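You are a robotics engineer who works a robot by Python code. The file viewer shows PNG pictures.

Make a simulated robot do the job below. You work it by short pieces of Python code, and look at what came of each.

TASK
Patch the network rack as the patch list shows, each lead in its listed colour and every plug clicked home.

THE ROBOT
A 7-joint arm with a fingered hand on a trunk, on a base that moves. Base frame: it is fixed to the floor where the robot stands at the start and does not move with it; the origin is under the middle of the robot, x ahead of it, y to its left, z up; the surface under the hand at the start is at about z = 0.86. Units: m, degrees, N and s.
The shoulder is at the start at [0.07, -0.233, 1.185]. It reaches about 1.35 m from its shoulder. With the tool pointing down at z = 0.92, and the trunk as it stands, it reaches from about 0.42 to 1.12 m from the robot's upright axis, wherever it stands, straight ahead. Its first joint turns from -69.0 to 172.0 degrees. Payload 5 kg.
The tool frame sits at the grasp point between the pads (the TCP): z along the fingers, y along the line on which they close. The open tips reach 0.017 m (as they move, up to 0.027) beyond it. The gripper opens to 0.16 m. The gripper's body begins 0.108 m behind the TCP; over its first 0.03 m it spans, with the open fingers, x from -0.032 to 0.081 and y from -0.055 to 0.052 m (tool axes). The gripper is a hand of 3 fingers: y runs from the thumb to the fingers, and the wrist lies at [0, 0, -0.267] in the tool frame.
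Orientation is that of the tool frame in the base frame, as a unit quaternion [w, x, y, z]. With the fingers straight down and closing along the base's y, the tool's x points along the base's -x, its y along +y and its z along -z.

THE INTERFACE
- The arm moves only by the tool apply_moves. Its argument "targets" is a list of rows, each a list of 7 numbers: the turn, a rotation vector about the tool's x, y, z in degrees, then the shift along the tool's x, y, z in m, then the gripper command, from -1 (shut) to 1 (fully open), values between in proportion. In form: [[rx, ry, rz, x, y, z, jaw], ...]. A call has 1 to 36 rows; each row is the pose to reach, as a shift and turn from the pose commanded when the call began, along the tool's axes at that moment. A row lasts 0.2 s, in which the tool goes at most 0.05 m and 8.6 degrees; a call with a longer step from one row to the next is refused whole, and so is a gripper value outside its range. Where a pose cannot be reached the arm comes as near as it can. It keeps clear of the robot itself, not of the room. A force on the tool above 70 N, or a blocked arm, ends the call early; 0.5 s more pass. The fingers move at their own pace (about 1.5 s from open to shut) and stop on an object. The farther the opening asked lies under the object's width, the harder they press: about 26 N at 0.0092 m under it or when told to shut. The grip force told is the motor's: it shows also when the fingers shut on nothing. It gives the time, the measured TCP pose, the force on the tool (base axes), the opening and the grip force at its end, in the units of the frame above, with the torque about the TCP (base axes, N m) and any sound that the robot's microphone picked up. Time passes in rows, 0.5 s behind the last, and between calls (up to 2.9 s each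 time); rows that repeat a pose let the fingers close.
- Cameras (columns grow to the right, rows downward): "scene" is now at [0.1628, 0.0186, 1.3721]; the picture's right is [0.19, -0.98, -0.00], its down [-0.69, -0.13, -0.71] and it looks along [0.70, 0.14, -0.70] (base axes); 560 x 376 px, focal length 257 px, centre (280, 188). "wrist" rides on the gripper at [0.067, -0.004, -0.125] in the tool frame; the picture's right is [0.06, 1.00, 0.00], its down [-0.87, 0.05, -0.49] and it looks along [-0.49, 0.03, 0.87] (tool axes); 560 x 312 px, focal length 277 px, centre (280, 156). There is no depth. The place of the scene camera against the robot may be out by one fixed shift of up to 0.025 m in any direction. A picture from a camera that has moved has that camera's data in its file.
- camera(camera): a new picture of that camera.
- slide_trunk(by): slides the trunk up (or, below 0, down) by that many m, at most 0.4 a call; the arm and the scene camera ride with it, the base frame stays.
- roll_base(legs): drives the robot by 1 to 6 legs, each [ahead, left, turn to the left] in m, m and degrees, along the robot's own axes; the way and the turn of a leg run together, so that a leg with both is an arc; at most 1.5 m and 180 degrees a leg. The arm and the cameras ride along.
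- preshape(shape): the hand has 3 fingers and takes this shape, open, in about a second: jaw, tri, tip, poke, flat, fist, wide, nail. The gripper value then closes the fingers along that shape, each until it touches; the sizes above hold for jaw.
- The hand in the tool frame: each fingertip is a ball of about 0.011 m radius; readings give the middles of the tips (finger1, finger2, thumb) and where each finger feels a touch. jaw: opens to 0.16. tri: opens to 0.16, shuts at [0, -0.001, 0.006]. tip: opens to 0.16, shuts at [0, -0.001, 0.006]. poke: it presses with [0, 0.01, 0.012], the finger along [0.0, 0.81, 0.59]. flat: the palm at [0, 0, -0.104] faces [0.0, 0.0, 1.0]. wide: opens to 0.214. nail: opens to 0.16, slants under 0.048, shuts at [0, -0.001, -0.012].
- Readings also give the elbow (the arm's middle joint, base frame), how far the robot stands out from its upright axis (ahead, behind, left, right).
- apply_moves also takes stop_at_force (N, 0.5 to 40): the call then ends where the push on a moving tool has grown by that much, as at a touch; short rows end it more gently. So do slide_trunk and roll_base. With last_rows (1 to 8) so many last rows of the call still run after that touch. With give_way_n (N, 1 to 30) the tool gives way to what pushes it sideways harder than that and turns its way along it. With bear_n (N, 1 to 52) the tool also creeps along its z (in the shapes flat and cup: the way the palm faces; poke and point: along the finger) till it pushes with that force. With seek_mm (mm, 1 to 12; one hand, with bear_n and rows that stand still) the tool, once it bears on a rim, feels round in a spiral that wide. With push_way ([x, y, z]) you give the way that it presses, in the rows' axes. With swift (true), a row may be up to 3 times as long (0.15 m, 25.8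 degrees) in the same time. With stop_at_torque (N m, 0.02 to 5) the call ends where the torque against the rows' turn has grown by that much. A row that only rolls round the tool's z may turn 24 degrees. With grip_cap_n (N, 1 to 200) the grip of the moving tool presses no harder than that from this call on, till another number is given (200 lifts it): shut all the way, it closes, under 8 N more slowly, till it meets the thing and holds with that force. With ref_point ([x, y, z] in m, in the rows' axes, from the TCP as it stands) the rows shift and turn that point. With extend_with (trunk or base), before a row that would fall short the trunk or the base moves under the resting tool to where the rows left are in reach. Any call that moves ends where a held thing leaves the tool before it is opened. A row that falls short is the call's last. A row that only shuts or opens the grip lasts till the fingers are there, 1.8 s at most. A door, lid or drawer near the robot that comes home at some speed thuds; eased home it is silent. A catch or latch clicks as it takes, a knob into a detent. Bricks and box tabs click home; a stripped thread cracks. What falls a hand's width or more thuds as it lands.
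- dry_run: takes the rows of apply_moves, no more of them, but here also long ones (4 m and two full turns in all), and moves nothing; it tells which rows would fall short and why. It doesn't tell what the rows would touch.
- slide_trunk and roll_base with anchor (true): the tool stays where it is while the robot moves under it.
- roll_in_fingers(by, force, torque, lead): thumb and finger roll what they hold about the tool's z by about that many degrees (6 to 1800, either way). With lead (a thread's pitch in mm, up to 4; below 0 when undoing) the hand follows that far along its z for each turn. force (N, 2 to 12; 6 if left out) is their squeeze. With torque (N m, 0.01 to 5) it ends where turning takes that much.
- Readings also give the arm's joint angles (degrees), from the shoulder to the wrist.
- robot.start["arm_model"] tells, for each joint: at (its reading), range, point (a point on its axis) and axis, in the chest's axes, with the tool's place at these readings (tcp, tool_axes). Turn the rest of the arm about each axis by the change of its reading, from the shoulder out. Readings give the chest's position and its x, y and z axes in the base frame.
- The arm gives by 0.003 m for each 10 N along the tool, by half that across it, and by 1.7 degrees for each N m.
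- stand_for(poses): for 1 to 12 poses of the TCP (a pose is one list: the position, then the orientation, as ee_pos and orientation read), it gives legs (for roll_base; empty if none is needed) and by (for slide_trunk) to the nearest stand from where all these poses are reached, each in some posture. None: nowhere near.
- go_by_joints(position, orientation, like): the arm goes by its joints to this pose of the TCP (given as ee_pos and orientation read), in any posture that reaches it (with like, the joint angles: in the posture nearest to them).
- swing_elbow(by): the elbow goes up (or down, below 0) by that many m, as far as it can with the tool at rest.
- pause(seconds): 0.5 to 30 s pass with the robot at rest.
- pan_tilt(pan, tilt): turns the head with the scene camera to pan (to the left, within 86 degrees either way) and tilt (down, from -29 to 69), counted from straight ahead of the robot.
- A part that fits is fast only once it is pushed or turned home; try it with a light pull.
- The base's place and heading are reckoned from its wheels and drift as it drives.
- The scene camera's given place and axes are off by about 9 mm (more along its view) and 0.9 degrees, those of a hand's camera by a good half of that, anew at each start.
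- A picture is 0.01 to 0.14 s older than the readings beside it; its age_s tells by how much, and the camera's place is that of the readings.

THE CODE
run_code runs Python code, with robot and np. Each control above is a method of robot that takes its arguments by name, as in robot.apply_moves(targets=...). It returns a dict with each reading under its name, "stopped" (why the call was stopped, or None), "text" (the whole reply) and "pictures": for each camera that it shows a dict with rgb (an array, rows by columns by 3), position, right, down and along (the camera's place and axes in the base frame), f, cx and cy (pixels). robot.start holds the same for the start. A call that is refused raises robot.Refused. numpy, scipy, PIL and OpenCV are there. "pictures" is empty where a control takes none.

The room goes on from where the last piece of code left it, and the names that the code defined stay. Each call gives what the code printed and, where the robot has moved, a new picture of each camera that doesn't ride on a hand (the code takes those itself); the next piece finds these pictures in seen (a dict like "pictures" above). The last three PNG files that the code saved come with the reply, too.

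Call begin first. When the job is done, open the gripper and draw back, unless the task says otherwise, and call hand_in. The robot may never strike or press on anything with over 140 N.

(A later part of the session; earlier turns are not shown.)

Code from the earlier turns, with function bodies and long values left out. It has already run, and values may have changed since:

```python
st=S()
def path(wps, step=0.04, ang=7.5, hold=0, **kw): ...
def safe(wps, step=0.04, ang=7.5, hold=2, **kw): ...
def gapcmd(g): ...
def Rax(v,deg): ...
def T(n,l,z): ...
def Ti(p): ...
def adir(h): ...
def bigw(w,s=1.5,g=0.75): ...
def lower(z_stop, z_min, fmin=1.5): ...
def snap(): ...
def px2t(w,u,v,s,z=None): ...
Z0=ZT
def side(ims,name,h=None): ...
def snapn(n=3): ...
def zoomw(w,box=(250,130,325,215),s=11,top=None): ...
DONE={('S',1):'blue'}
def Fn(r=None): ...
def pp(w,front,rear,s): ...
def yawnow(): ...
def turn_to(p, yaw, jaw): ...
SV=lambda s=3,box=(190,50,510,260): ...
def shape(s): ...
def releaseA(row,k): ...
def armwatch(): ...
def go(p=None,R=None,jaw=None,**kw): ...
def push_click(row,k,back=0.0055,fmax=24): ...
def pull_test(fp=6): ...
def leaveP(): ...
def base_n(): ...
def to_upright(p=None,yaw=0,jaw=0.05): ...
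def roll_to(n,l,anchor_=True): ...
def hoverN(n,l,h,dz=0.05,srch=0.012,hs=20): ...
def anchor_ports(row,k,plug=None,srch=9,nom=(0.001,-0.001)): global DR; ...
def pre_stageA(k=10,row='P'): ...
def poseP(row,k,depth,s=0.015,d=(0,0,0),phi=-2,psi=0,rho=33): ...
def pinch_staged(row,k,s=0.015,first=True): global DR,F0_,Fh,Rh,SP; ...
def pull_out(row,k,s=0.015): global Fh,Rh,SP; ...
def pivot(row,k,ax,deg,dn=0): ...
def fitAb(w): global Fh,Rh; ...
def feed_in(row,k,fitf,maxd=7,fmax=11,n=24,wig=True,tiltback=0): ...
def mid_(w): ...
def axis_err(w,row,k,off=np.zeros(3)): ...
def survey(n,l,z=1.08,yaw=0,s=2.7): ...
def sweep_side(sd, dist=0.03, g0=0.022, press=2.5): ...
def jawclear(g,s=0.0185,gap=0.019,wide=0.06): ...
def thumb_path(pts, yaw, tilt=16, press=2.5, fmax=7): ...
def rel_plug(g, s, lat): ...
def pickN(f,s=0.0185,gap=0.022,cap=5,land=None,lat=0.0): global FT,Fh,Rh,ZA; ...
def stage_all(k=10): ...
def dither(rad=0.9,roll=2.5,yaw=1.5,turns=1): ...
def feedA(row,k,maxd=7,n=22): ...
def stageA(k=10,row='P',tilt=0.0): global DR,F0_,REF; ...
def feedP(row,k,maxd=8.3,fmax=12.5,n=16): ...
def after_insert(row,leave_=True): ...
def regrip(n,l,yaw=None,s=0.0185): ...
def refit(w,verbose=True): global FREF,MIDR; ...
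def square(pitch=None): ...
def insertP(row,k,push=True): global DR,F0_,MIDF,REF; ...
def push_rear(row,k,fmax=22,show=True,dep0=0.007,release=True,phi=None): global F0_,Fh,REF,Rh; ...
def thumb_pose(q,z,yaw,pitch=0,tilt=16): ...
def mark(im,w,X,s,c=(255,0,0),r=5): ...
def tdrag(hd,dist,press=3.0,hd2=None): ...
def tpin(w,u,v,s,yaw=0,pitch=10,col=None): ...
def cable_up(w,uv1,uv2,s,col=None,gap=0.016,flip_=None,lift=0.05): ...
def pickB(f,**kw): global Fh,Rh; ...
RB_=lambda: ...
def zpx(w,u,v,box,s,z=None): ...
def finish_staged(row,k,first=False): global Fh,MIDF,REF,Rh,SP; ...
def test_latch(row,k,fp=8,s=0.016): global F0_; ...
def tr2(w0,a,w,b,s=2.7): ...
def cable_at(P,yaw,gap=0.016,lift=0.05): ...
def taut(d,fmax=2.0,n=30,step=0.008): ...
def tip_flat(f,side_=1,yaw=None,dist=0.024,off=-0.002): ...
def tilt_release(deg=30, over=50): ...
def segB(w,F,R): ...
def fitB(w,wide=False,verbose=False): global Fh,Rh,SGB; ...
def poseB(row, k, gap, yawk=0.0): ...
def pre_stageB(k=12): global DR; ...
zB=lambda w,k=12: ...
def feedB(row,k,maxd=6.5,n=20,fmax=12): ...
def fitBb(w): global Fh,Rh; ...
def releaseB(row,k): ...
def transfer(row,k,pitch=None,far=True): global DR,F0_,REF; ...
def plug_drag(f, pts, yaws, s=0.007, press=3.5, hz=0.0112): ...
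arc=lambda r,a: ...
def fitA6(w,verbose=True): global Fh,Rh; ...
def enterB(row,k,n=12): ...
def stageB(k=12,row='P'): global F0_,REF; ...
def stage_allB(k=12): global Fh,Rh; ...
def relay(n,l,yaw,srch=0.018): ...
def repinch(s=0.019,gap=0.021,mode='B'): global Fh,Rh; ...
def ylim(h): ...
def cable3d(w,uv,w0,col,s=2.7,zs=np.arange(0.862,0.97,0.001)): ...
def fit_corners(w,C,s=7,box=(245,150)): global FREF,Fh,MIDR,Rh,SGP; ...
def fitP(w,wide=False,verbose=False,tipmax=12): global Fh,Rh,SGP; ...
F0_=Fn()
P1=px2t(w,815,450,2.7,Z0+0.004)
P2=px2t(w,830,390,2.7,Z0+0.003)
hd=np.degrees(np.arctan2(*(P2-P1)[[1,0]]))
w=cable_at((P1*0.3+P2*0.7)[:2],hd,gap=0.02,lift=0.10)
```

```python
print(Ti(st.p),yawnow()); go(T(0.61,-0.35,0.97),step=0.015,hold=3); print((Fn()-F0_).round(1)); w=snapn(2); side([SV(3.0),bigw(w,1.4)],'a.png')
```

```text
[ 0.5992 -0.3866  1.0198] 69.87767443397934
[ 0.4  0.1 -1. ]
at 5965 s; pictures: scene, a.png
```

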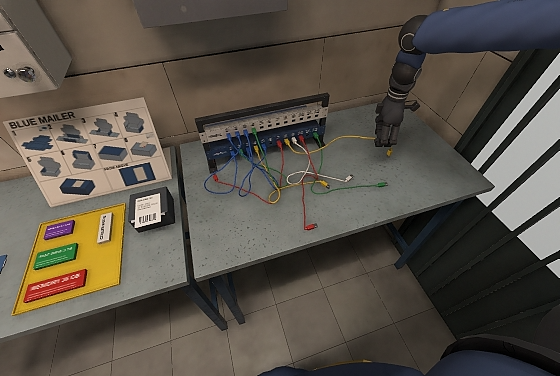

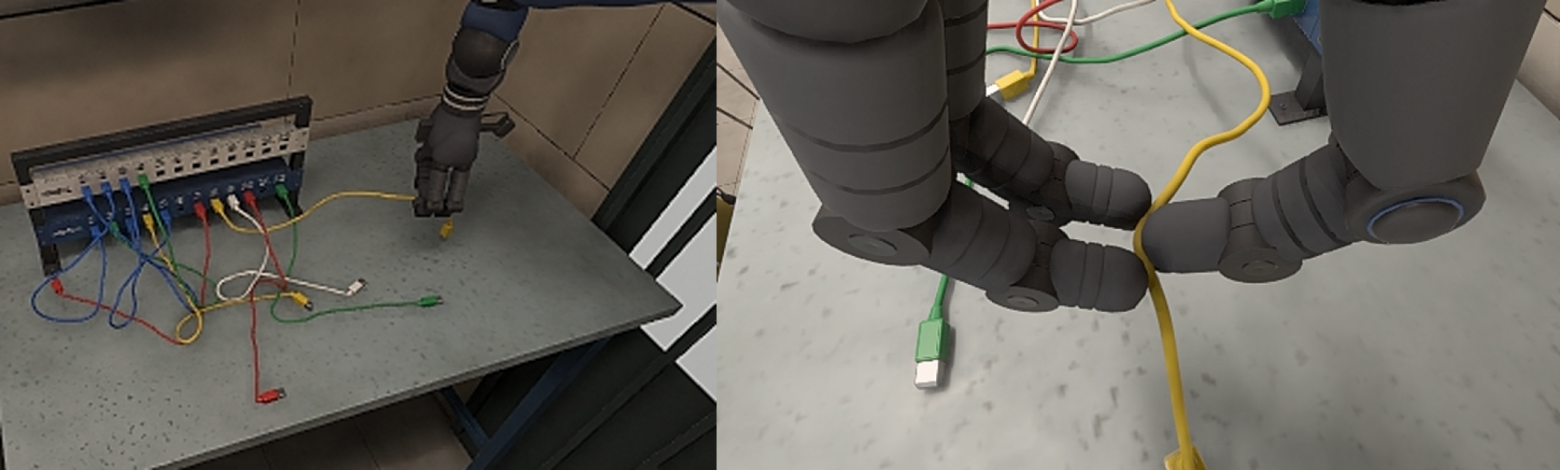

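```python
path([(T(0.61,-0.33,0.93),st.R,-1),(T(0.615,-0.275,0.885),st.R,-1),(T(0.615,-0.255,0.868),st.R,-1)],step=0.008,hold=2,stop_at_force=4); go(jaw=gapcmd(0.10),hold=5); go(st.p+[0,0,0.03],hold=2); w=snap(); a=bigw(w,1.2); go(st.p+[0,0,0.06],hold=0); w=survey(0.58,-0.34,1.0,0)
```

```text
elbow [ 0.19 -0.47  1.48]
at 5980 s; pictures: scene, a.png
```

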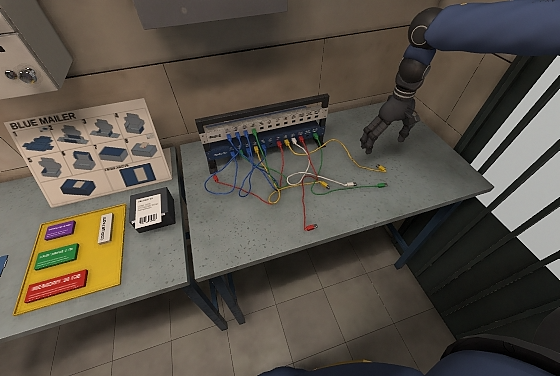

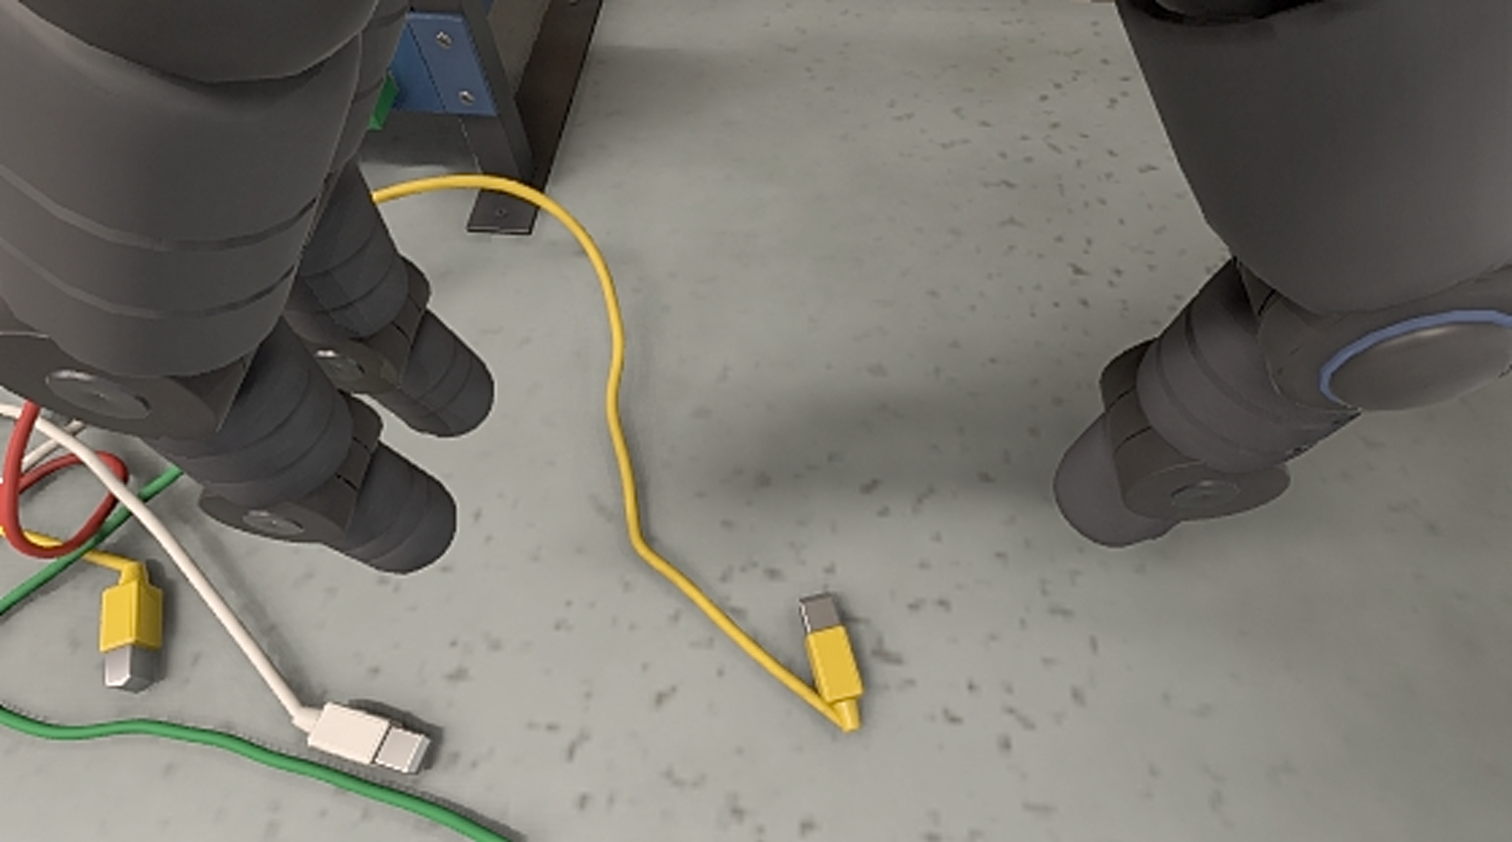

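```python
V=px2t(w,850,722,2.7)[:2]; g=pp(w,(826,630),(843,697),2.7); print(V,g)
pol=lambda V,r,a:V+r*np.array([np.cos(np.radians(a)),np.sin(np.radians(a))])
pts=[pol(V,0.064,g[2]+17),pol(V,0.046,g[2]+20)]+[pol(V,0.040,a) for a in np.arange(g[2]+10,-86,-12)]
w=thumb_path(pts,-90+0); shape('nail'); w=survey(0.54,-0.38,1.0,0)
```

```text
[ 0.5529 -0.3733] (np.float64(0.5826), np.float64(-0.3651), np.float64(15.1))
thumb down, 2.0 mm over the table [-0.9  0.1  4.4]
elbow [ 0.14 -0.49  1.46]
at 6006 s; pictures: scene, a.png
```

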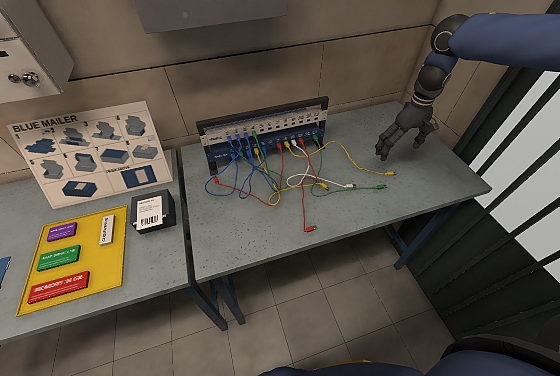

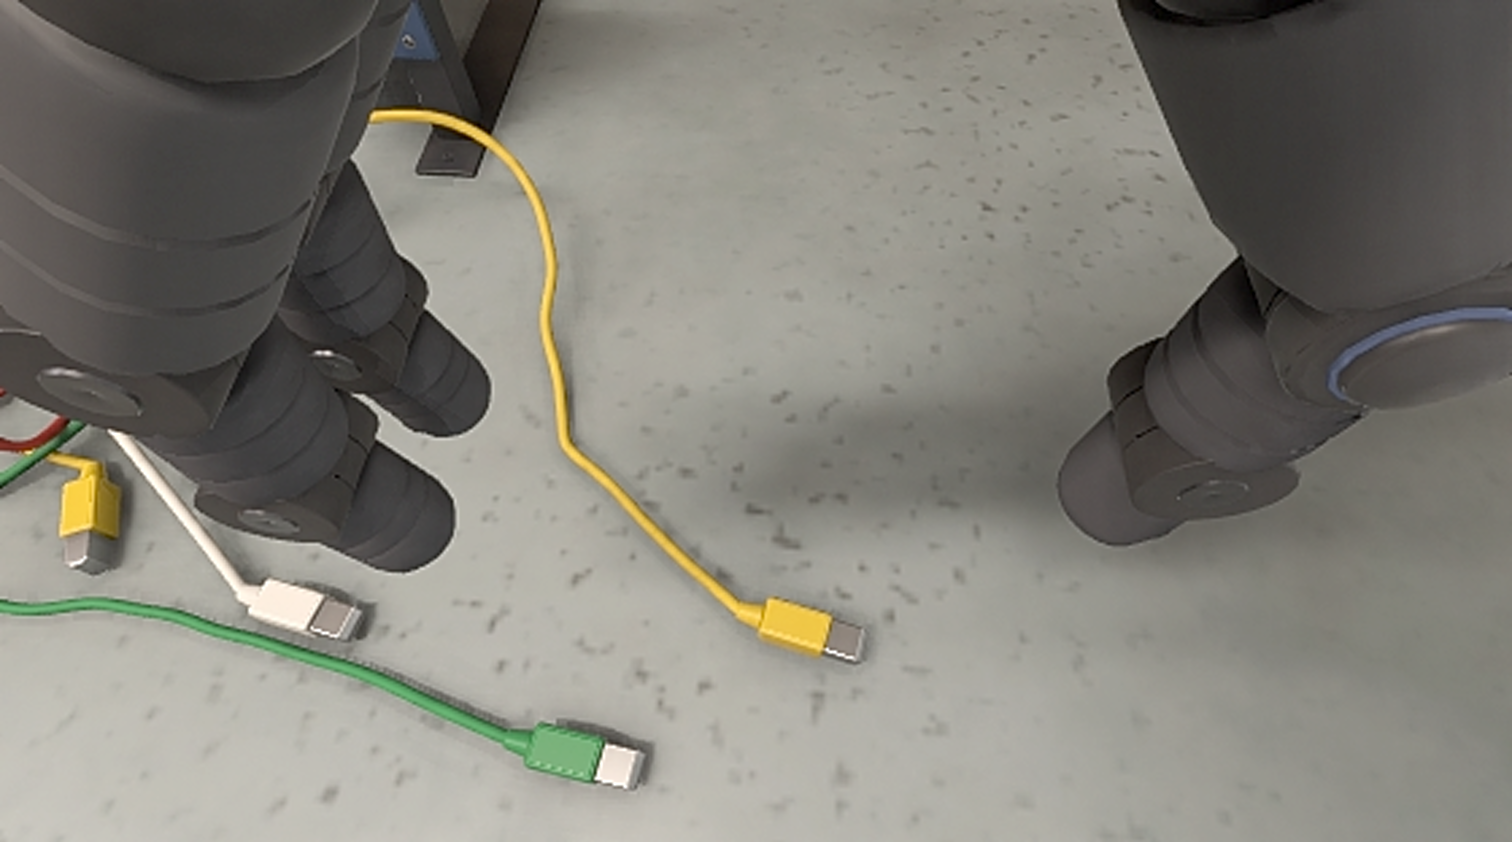

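```python
g=pp(w,(828,634),(765,616),2.7); print(g)
w,f=hoverN(*g); print(f); print(Ti(st.r['elbow']).round(2)); w=pickN((*f[:4],0),s=0.0195)
```

```text
(np.float64(0.5404), np.float64(-0.4024), np.float64(-103.1))
flat (0.5407, -0.4034, -104.0, 976.9, 0) side (0.5411, -0.4024, -104.0, 866.9, 90)
(0.5407, -0.4034, -104.0, 976.9, 0)
[ 0.15 -0.49  1.41]
corr [-0.2  1.5  0. ] (0.5409, -0.4021, -104.1, 1130.7, 0)
down z 0.8587 [ 0.5 -0.7  3.7] gap 0.0218 F 0.0 [ 21.4  21.5 -23.3] [[15.0, 17.0, -1.0], [-15.0, 20.0, -2.0], None]
gap 0.0079 F 5.1 [ 12.3  14.3 -16.4] [[12.0, 5.0, -7.0], [-15.0, 9.0, -8.0], [-1.0, -9.0, -13.0]]
gap 0.008 F 4.6 [ 12.3  14.3 -16.5] [[11.0, 4.0, -9.0], [-14.0, 6.0, -12.0], [-1.0, -7.0, -13.0]]
top fit 8.65 [-20.6  -2.4  -6.9] [-7.2  1.1 -0. ]
at 6024 s; pictures: scene, a.png
```

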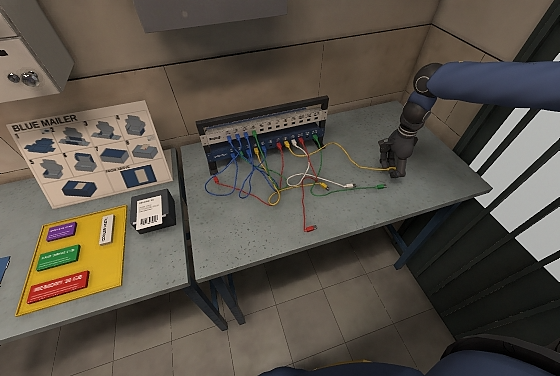

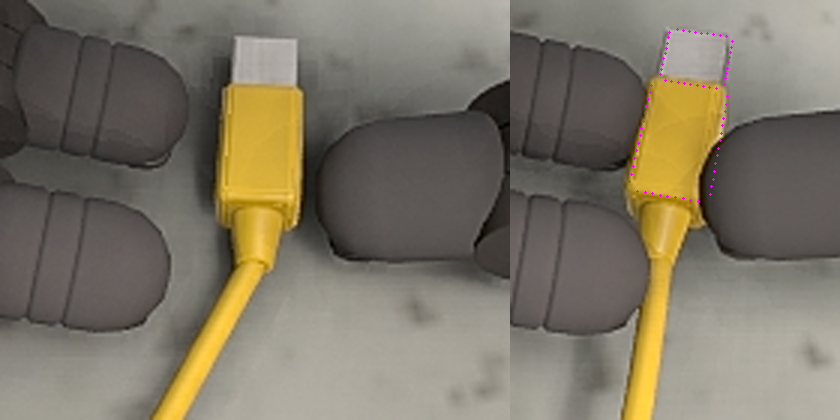

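```python
go(jaw=-1,hold=2,grip_cap_n=10); safe([(T(0.57,-0.30,0.95),st.R,-1)],step=0.02); w=pre_stageA(6); w,dep,res=stageA(6); print(dep,res); side([zoomw(w,(230,80,350,200),5,200),bigw(w,1.5)],'a.png')
```

```text
anchor [ 4.8 -2.9  1.3] [ 1.1 71.1]
top fit 7.22 [-21.1  -1.7  -7. ] [-8.2  2.4 -1.1]
approach [12.5, 3.6, -1.2] [1.4, 0.4, 0.8] [0.5, -1.4, 1.5] [0.9, -1.2, 0.4] [1.2, -1.0, 0.5] [3.6, 0.3, -1.6] [1.8, 0.4, -0.5] [2.1, 0.5, -0.8] [-0.1  0.2 -0.3]
-1.3(0.3,-0.9)F[0.1, 0.0, 0.4] 0.7(-0.6,-0.0)F[0.0, -0.4, 0.1] 1.2(-0.5,-0.8)F[-0.8, -0.1, -0.2] 2.7(-0.3,-0.5)F[-3.9, -0.0, -0.8] 1.3(-0.8,0.6)F[-8.0, 0.9, 0.8] d 0.7(-0.6,0.3)F[-9.2, -1.0, -0.2] d 0.8(-0.5,0.5)F[-8.8, -1.1, 0.1] d 1.0(-0.5,0.3)F[-11.3, -1.9, 0.3] d 4.4(-1.3,-0.0)F[-2.7, -0.4, -0.0] 4.7(-1.5,-0.4)F[-6.0, -0.9, -0.3] 4.8(-1.7,-0.3)F[-9.6, -1.4, -0.2] 5.9(-0.3,-0.9)F[-13.8, -0.6, 0.7] 6.8(-0.3,-1.2)F[-12.4, -0.6, 0.9] 7.8(-0.1,-2.0)F[-14.4, -0.2, 1.9] deep
gap 0.0051 F 15.6 [  9.6  12.7 -16.3] [[13.0, 3.0, -8.0], [-14.0, 5.0, -12.0], [0.0, -7.0, -12.0]]
7.751697547404007 deep
at 6067 s; pictures: scene, a.png
```

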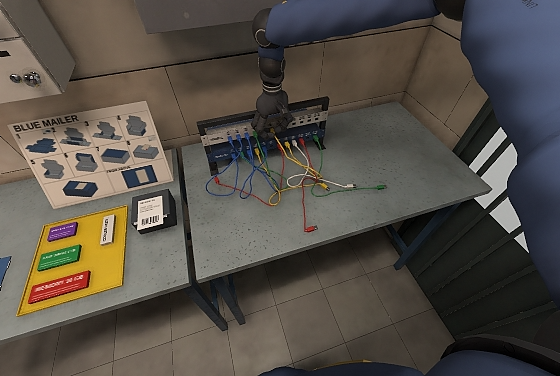

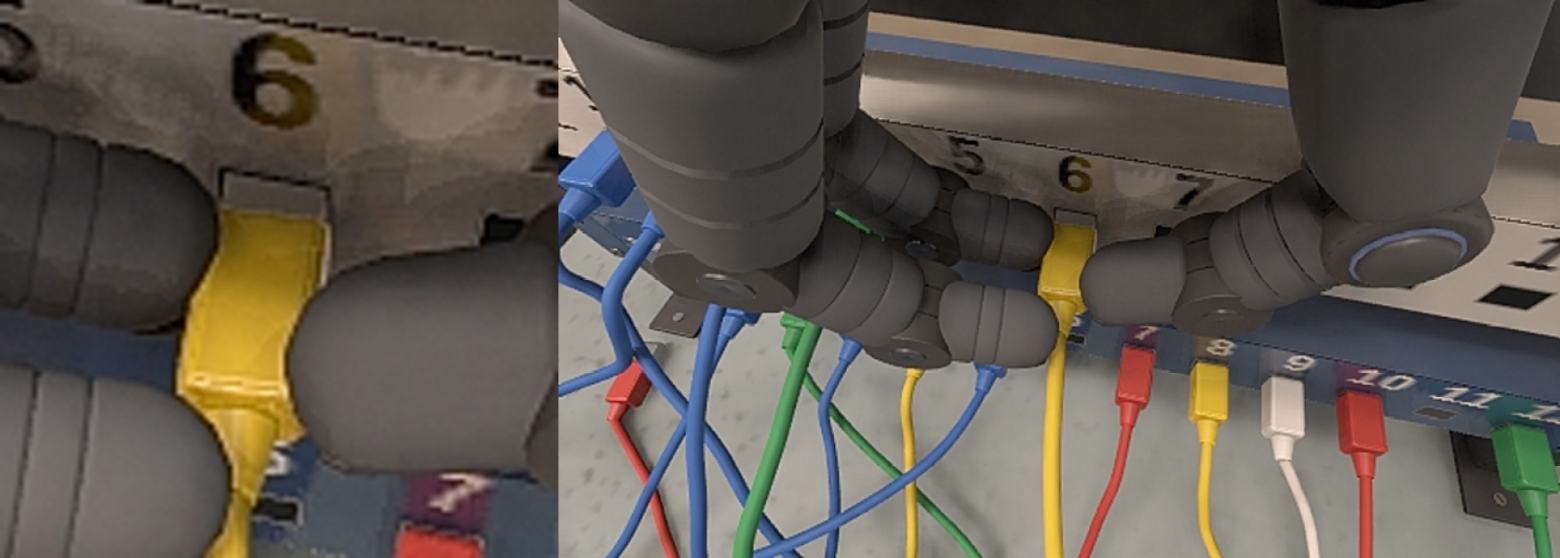

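```python
releaseA('P',6); ok=finish_staged('P',6,first=True); print(ok)
```

```text
rack [-0.5  0.3  2.1] [ 1.  42.4] plug 10.9 [ 1.8  0.3  0.4  2.9  4.2 -0.8]
rack [1.  0.  2.1] [ 1.  38.4] plug 10.6 [ 1.8  0.5  0.1  5.3  3.5 -0.5]
corr [ 5.2 -3.5 -0.7] depth 9.1
rack [0.9 0.1 3.6] [ 1.  42.2] plug 11.7 [ 0.7  0.3  0.3  5.6  4.  -1.3]
corr [0.9 0.4 0.1] depth 9.8
gap 0.0023 F 9.8 [ 13.4   2.9 -13.1] [[11.0, 6.0, 6.0], None, [5.0, -5.0, 4.0]]
pinch fit 0.72 [15.9  0.5  0.7] [-1.5 -5.7 -3.8]
7.5(1.2,-0.7)F[-2.3, 1.6, -0.1] 7.9(0.4,-0.4)F[-3.7, 1.1, -0.0] 8.3(0.4,-0.2)F[-6.3, 1.5, 0.0] 9.0(0.7,-0.8)F[-10.3, 0.8, -0.1] deep
gap 0.002 F 21.9 [ 12.5   0.1 -10.4] [[11.0, 7.0, 6.0], None, [3.0, -4.0, 4.0]]
rack [2.  0.  2.7] [ 1.3 24.8] plug 11.1 [-0.3  0.3  0.8  5.2  0.4 -2.4]
gap 0.0003 F 6.2 [ 9.6  4.4 -8.8] [[10.0, 4.0, 10.0], None, [1.0, -1.0, 6.0]]
35.6(-0.7,0.0)[-6, 0, 0] 34.8(-0.1,-0.4)[-10, 1, 0] 33.6(0.0,0.4)[-13, 1, 2] 33.3(-0.5,0.7)[-13, 1, 2] 31.0(0.0,0.3)[-13, 2, 1] 31.4(-1.0,0.3)[-12, 4, 0] 30.8(-0.0,0.3)[-13, 1, 1]['heard: snap'] 30.2(-1.2,0.2)[-16, 2, 0] 30.3(-1.1,0.5)[-20, 2, 2] 30.5(-1.3,0.5)[-22, 3, 1] snapped True
gap 0.0003 F 5.4 [10.3  4.7 -8. ] [[11.0, 6.0, 14.0], None, [2.0, -2.0, 9.0]]
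True
at 6124 s; pictures: scene, b.png, a.png
```

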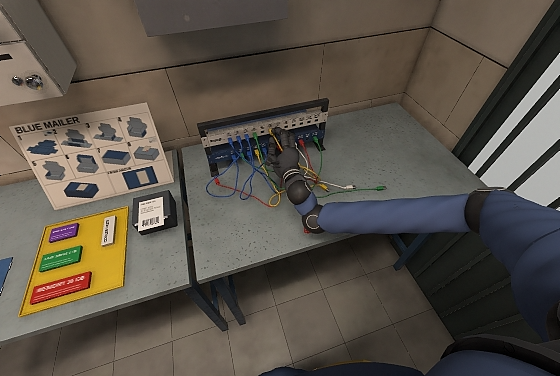

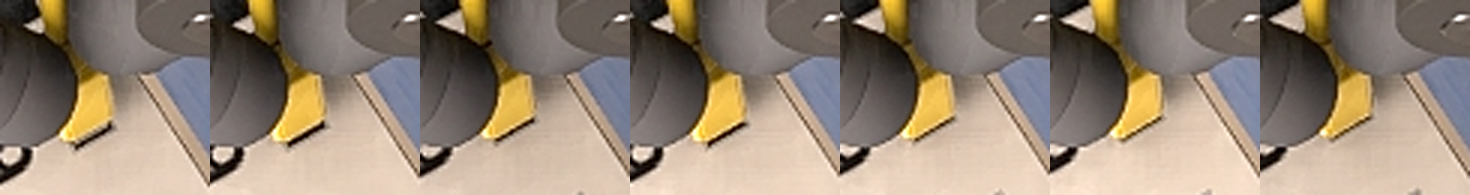

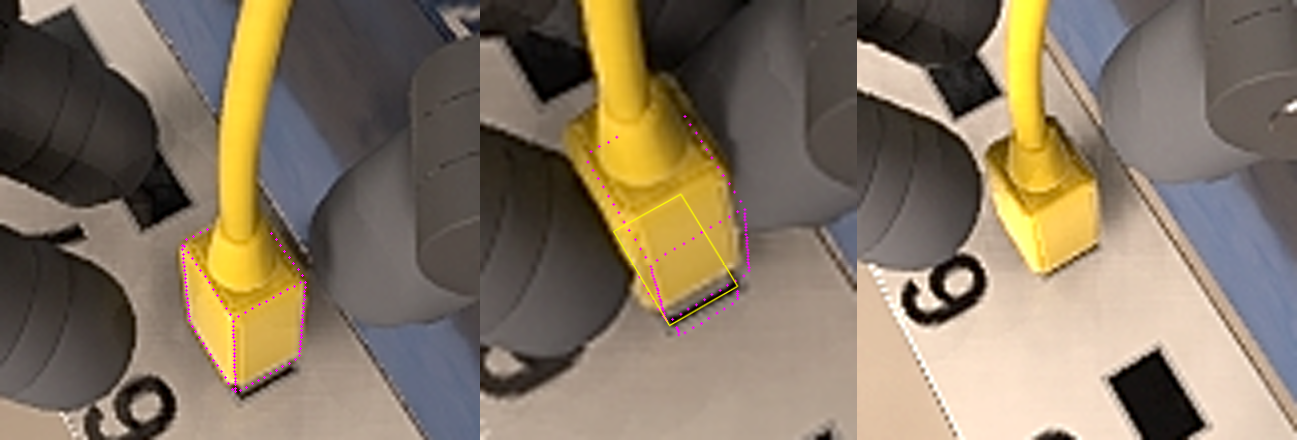

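```python
after_insert('P'); print(DONE); w=survey(0.52,-0.03,1.06,0)
```

```text
{('S', 1): 'blue', ('S', 7): 'red', ('S', 2): 'green', ('S', 3): 'blue', ('S', 4): 'yellow', ('S', 5): 'blue', ('P', 1): 'blue', ('P', 2): 'blue', ('P', 3): 'blue', ('P', 4): 'green', ('S', 12): 'green', ('S', 8): 'yellow', ('S', 9): 'white', ('S', 10): 'red', ('P', 6): 'yellow'}
elbow [ 0.32 -0.37  1.58]
at 6143 s; pictures: scene, a.png
```

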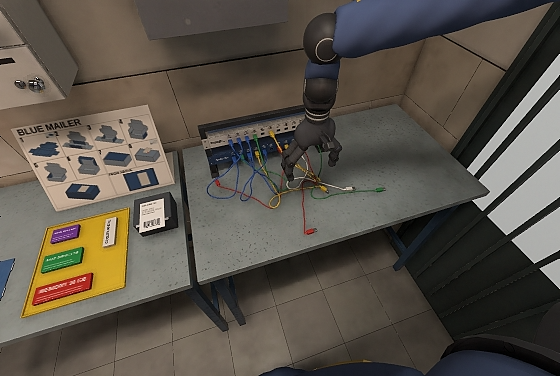

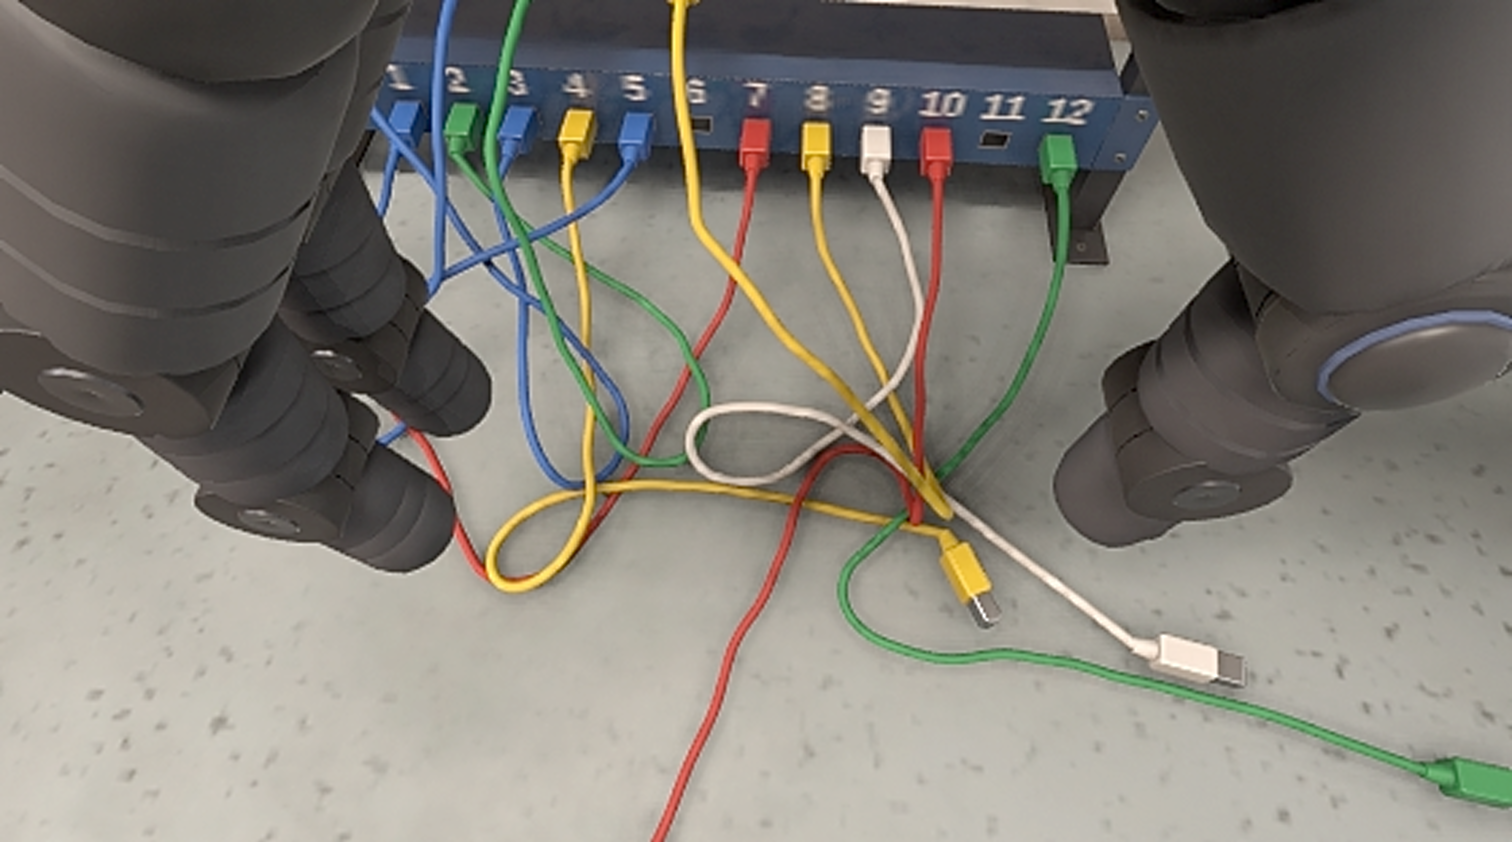

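```python
c=px2t(w,540,540,2.7,Z0+0.012); print(c); w0=w; w=survey(c[0]-0.01,c[1]+0.01,0.96,60)
```

```text
[0.57   0.0726 0.872 ]
elbow [ 0.42 -0.26  1.54]
at 6146 s; pictures: scene, a.png
```

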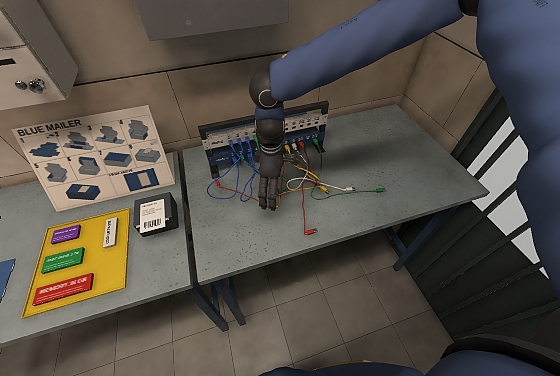

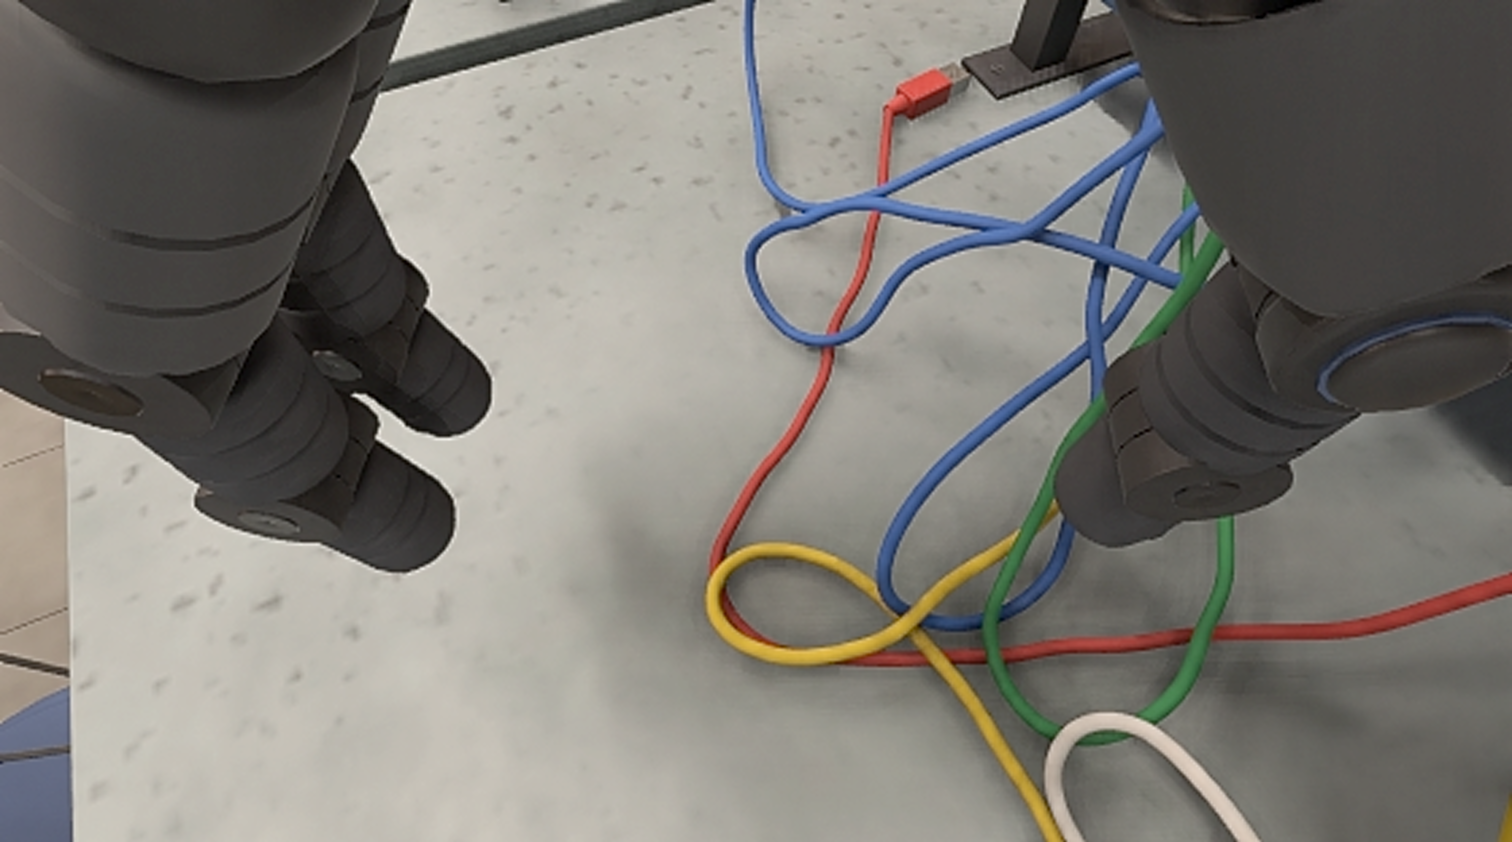

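```python
c=px2t(w,800,603,2.7,Z0+0.006)[:2]; print(c)
pts=[c,np.array([0.50,0.10]),np.array([0.45,0.16]),np.array([0.43,0.23])]
w=thumb_path(pts,60,fmax=5); a=bigw(w,1.3); shape('nail'); w=survey(0.50,0.10,1.06,0); side([a,SV(2.8)],'b.png')
```

```text
[0.5717 0.0745]
thumb down, 2.0 mm over the table [-0.4 -0.5  3.4]
STOPPED: stopped in row 2: the force on the tool changed by as much as was asked; the commanded pose now lies on the row's line, as far along as the tool got
elbow [ 0.39 -0.29  1.56]
at 6162 s; pictures: scene, a.png, b.png
```

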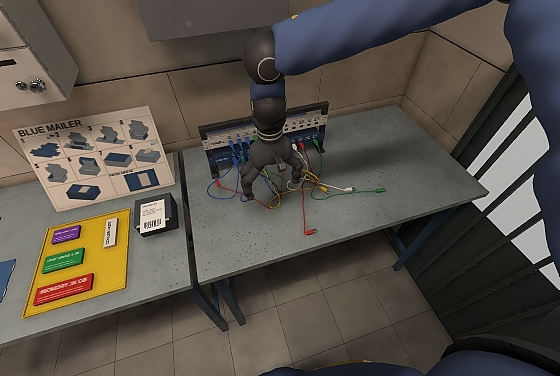

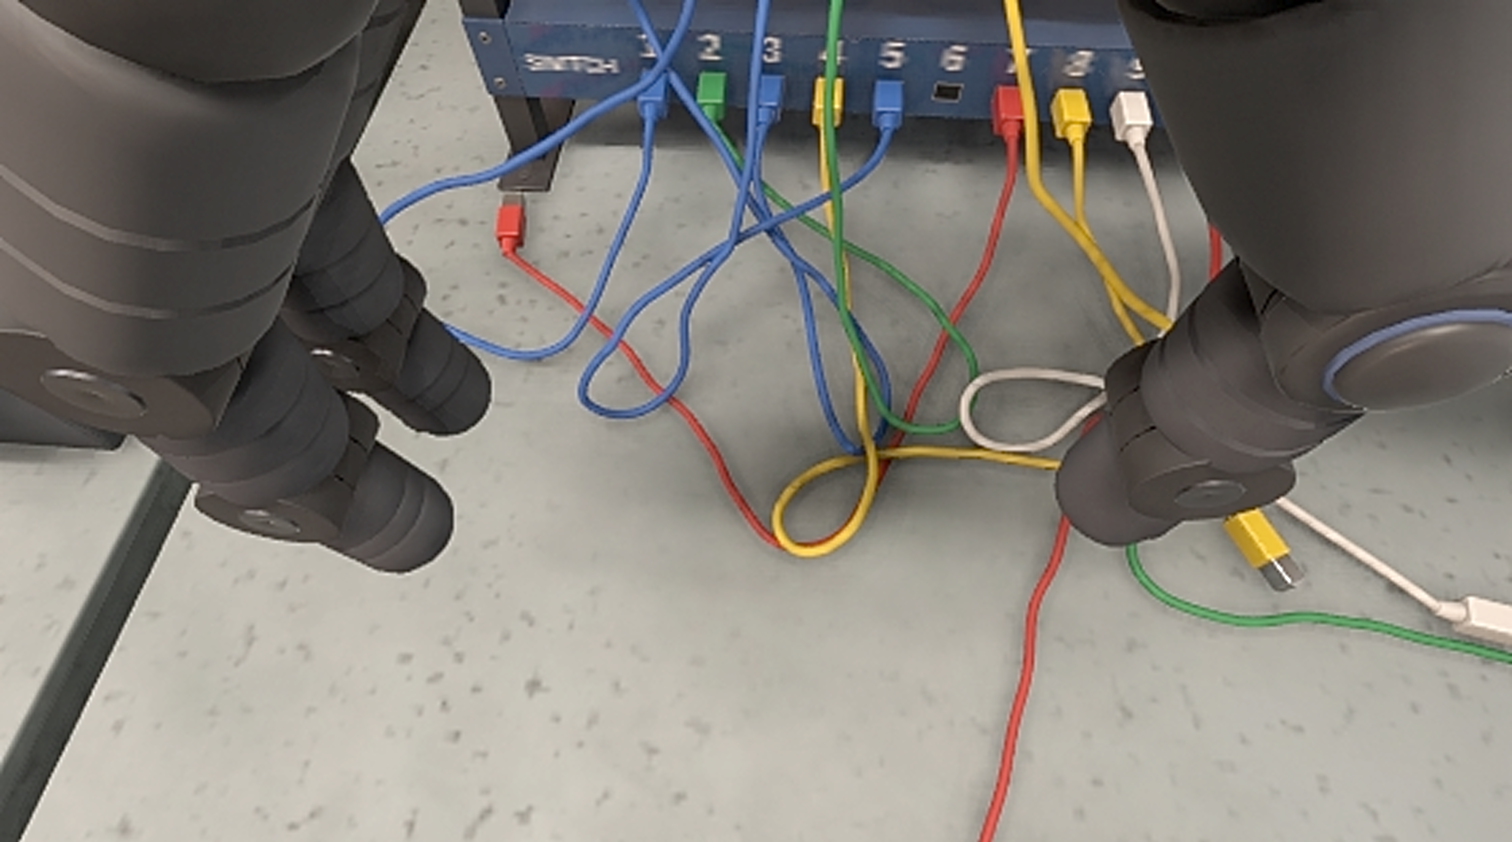

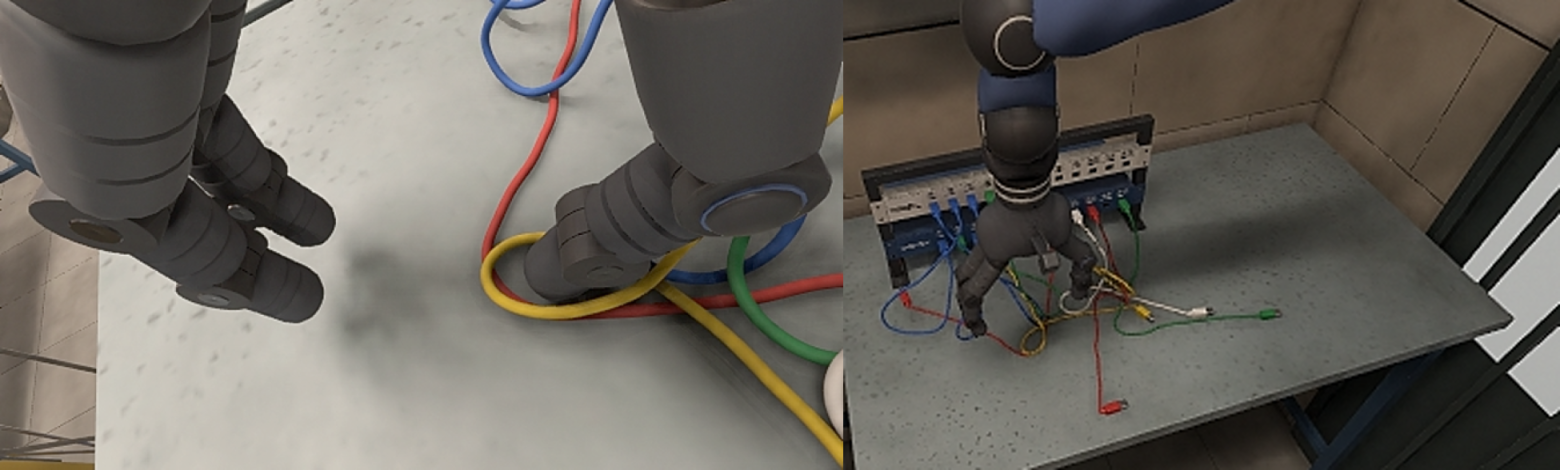

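```python
def thumb_path(pts,yaw,tilt=16,press=2.5,fmax=7,dz=0.001):
    go(st.p+[0,0,max(0,Z0+0.075-st.p[2])],hold=0); shape('jaw'); j=gapcmd(0.07); th=np.array([0,-0.047,0.005])
    wp=turn_to(st.p,yaw,j); R=Rax(adir(yaw),tilt)*wp[-1][1]; P=lambda q,z:T(q[0],q[1],z)-R.apply(th)
    assert R.apply([0,1,0])[2]>0
    safe(wp[:-1]+[(P(pts[0],Z0+0.06),R,j)]); go(P(pts[0],Z0+0.032),step=0.01,hold=3,stop_at_force=4); w=snap(); d=P(pts[0],Z0+0.032)-w['tcp']; go(st.p+d); off=st.p-P(pts[0],Z0+0.032)
    zt=P(pts[0],Z0+0.011)[2]+off[2]; lower(zt+0.006,zt-0.004,press); h=st.p[2]-zt; print('thumb down, %.1f mm over the table'%(h*1000),Fn().round(1))
    go(st.p+[0,0,dz],hold=2); rows=[(P(q,Z0+0.011)+off+[0,0,min(h,0.003)+dz],R,j) for q in pts[1:]]; path(rows,step=0.006,hold=1,stop_at_force=fmax); print('end',Fn().round(1)); w=snap(); go(st.p+[0,0,0.06],hold=1); return w
w=thumb_path(pts,60,fmax=7,dz=0.0025); a=bigw(w,1.3); shape('nail'); w=survey(0.50,0.10,1.06,0); side([a,SV(2.8)],'b.png')
```

```text
thumb down, 1.0 mm over the table [1.  0.5 6.2]
STOPPED: stopped in row 9: the force on the tool changed by as much as was asked; the commanded pose now lies on the row's line, as far along as the tool got
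end [ 2.8 -0.1  1. ]
elbow [ 0.39 -0.28  1.56]
at 6182 s; pictures: scene, a.png, b.png
```

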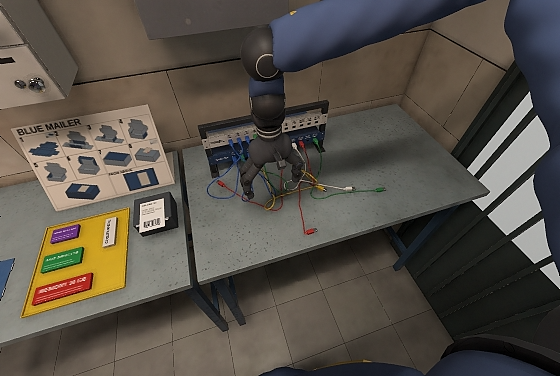

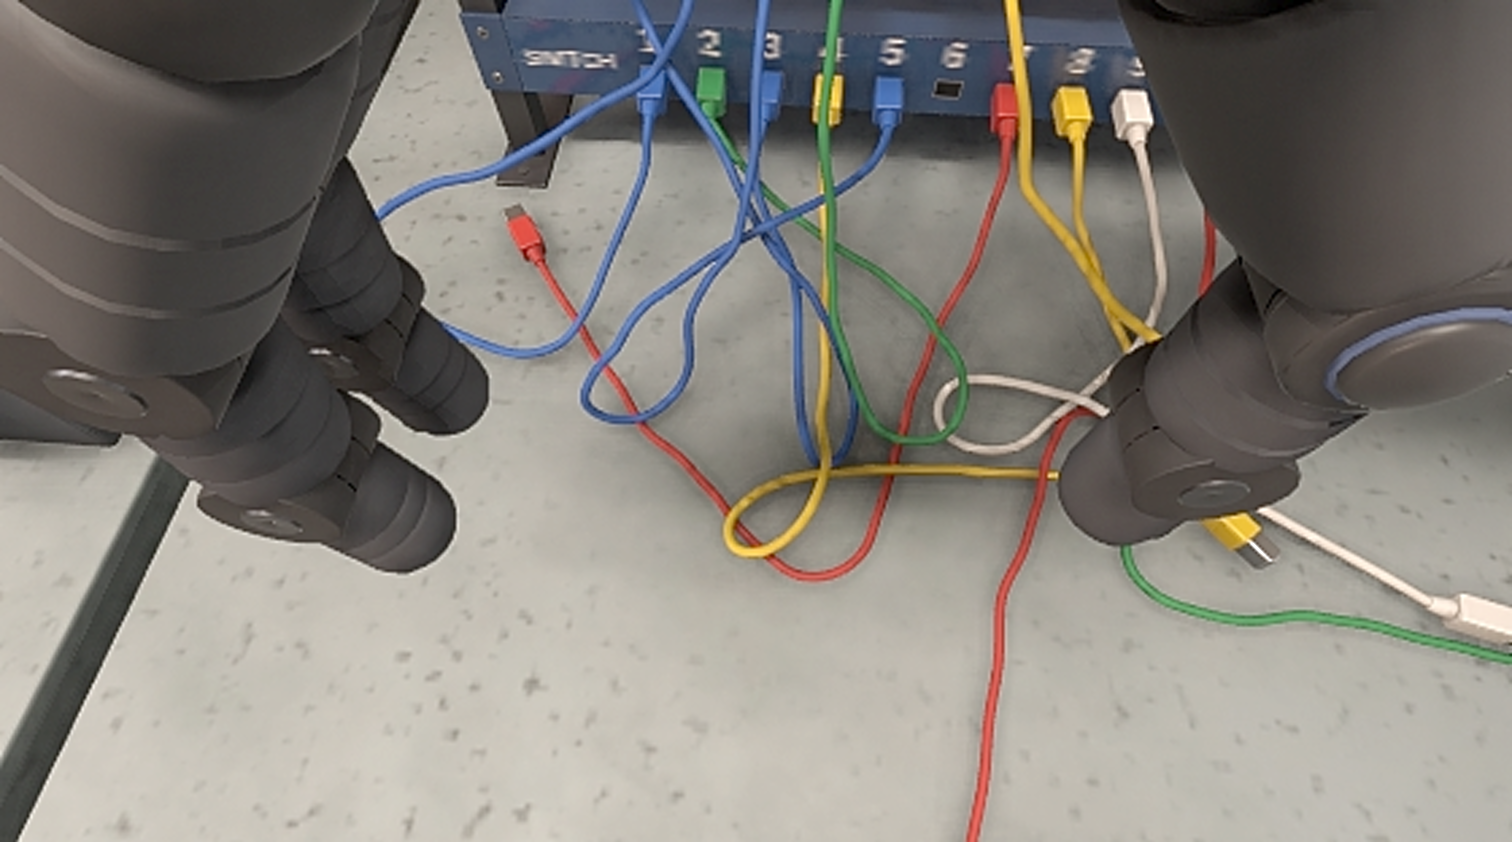

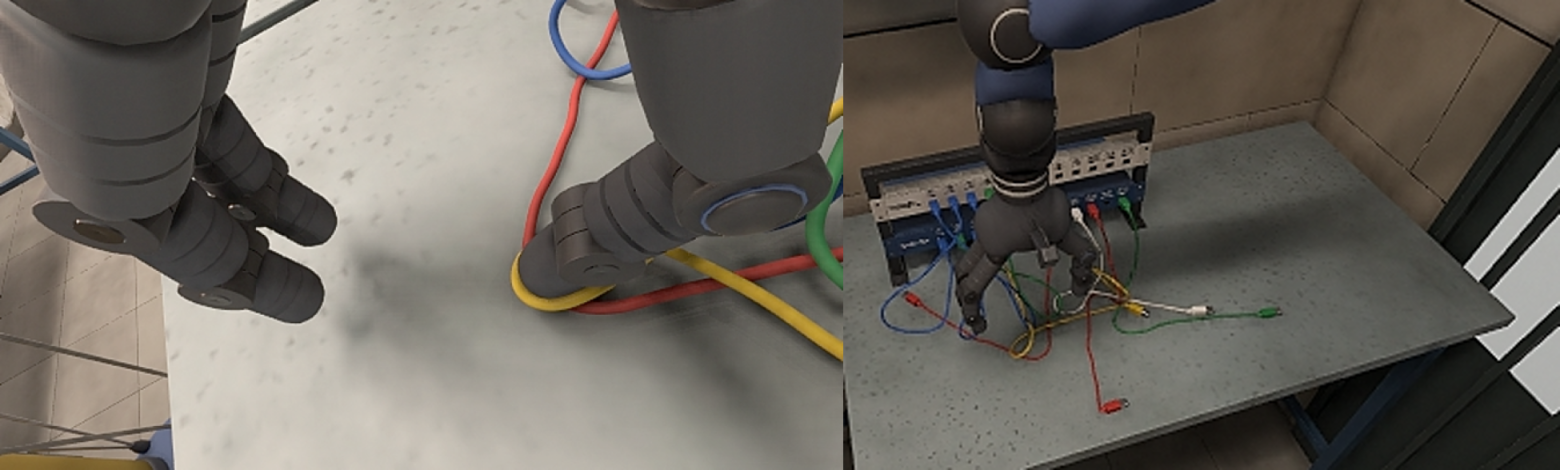

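```python
w=tpin(w,975,474,2.7,yaw=70,pitch=10); w=tdrag(150,0.09,hd2=115); a=bigw(w,1.3); shape('nail'); w=survey(0.48,0.04,1.06,0); side([a,SV(2.8)],'b.png')
```

```text
corr [ 1.  -0.5  0. ] 0.91
thumb z over table 17.1 [0.9 0.6 5.1]
None [-0.3 -1.5  4.9] [0.4928 0.0802 0.893 ]
elbow [ 0.35 -0.34  1.56]
at 6203 s; pictures: scene, a.png, b.png
```

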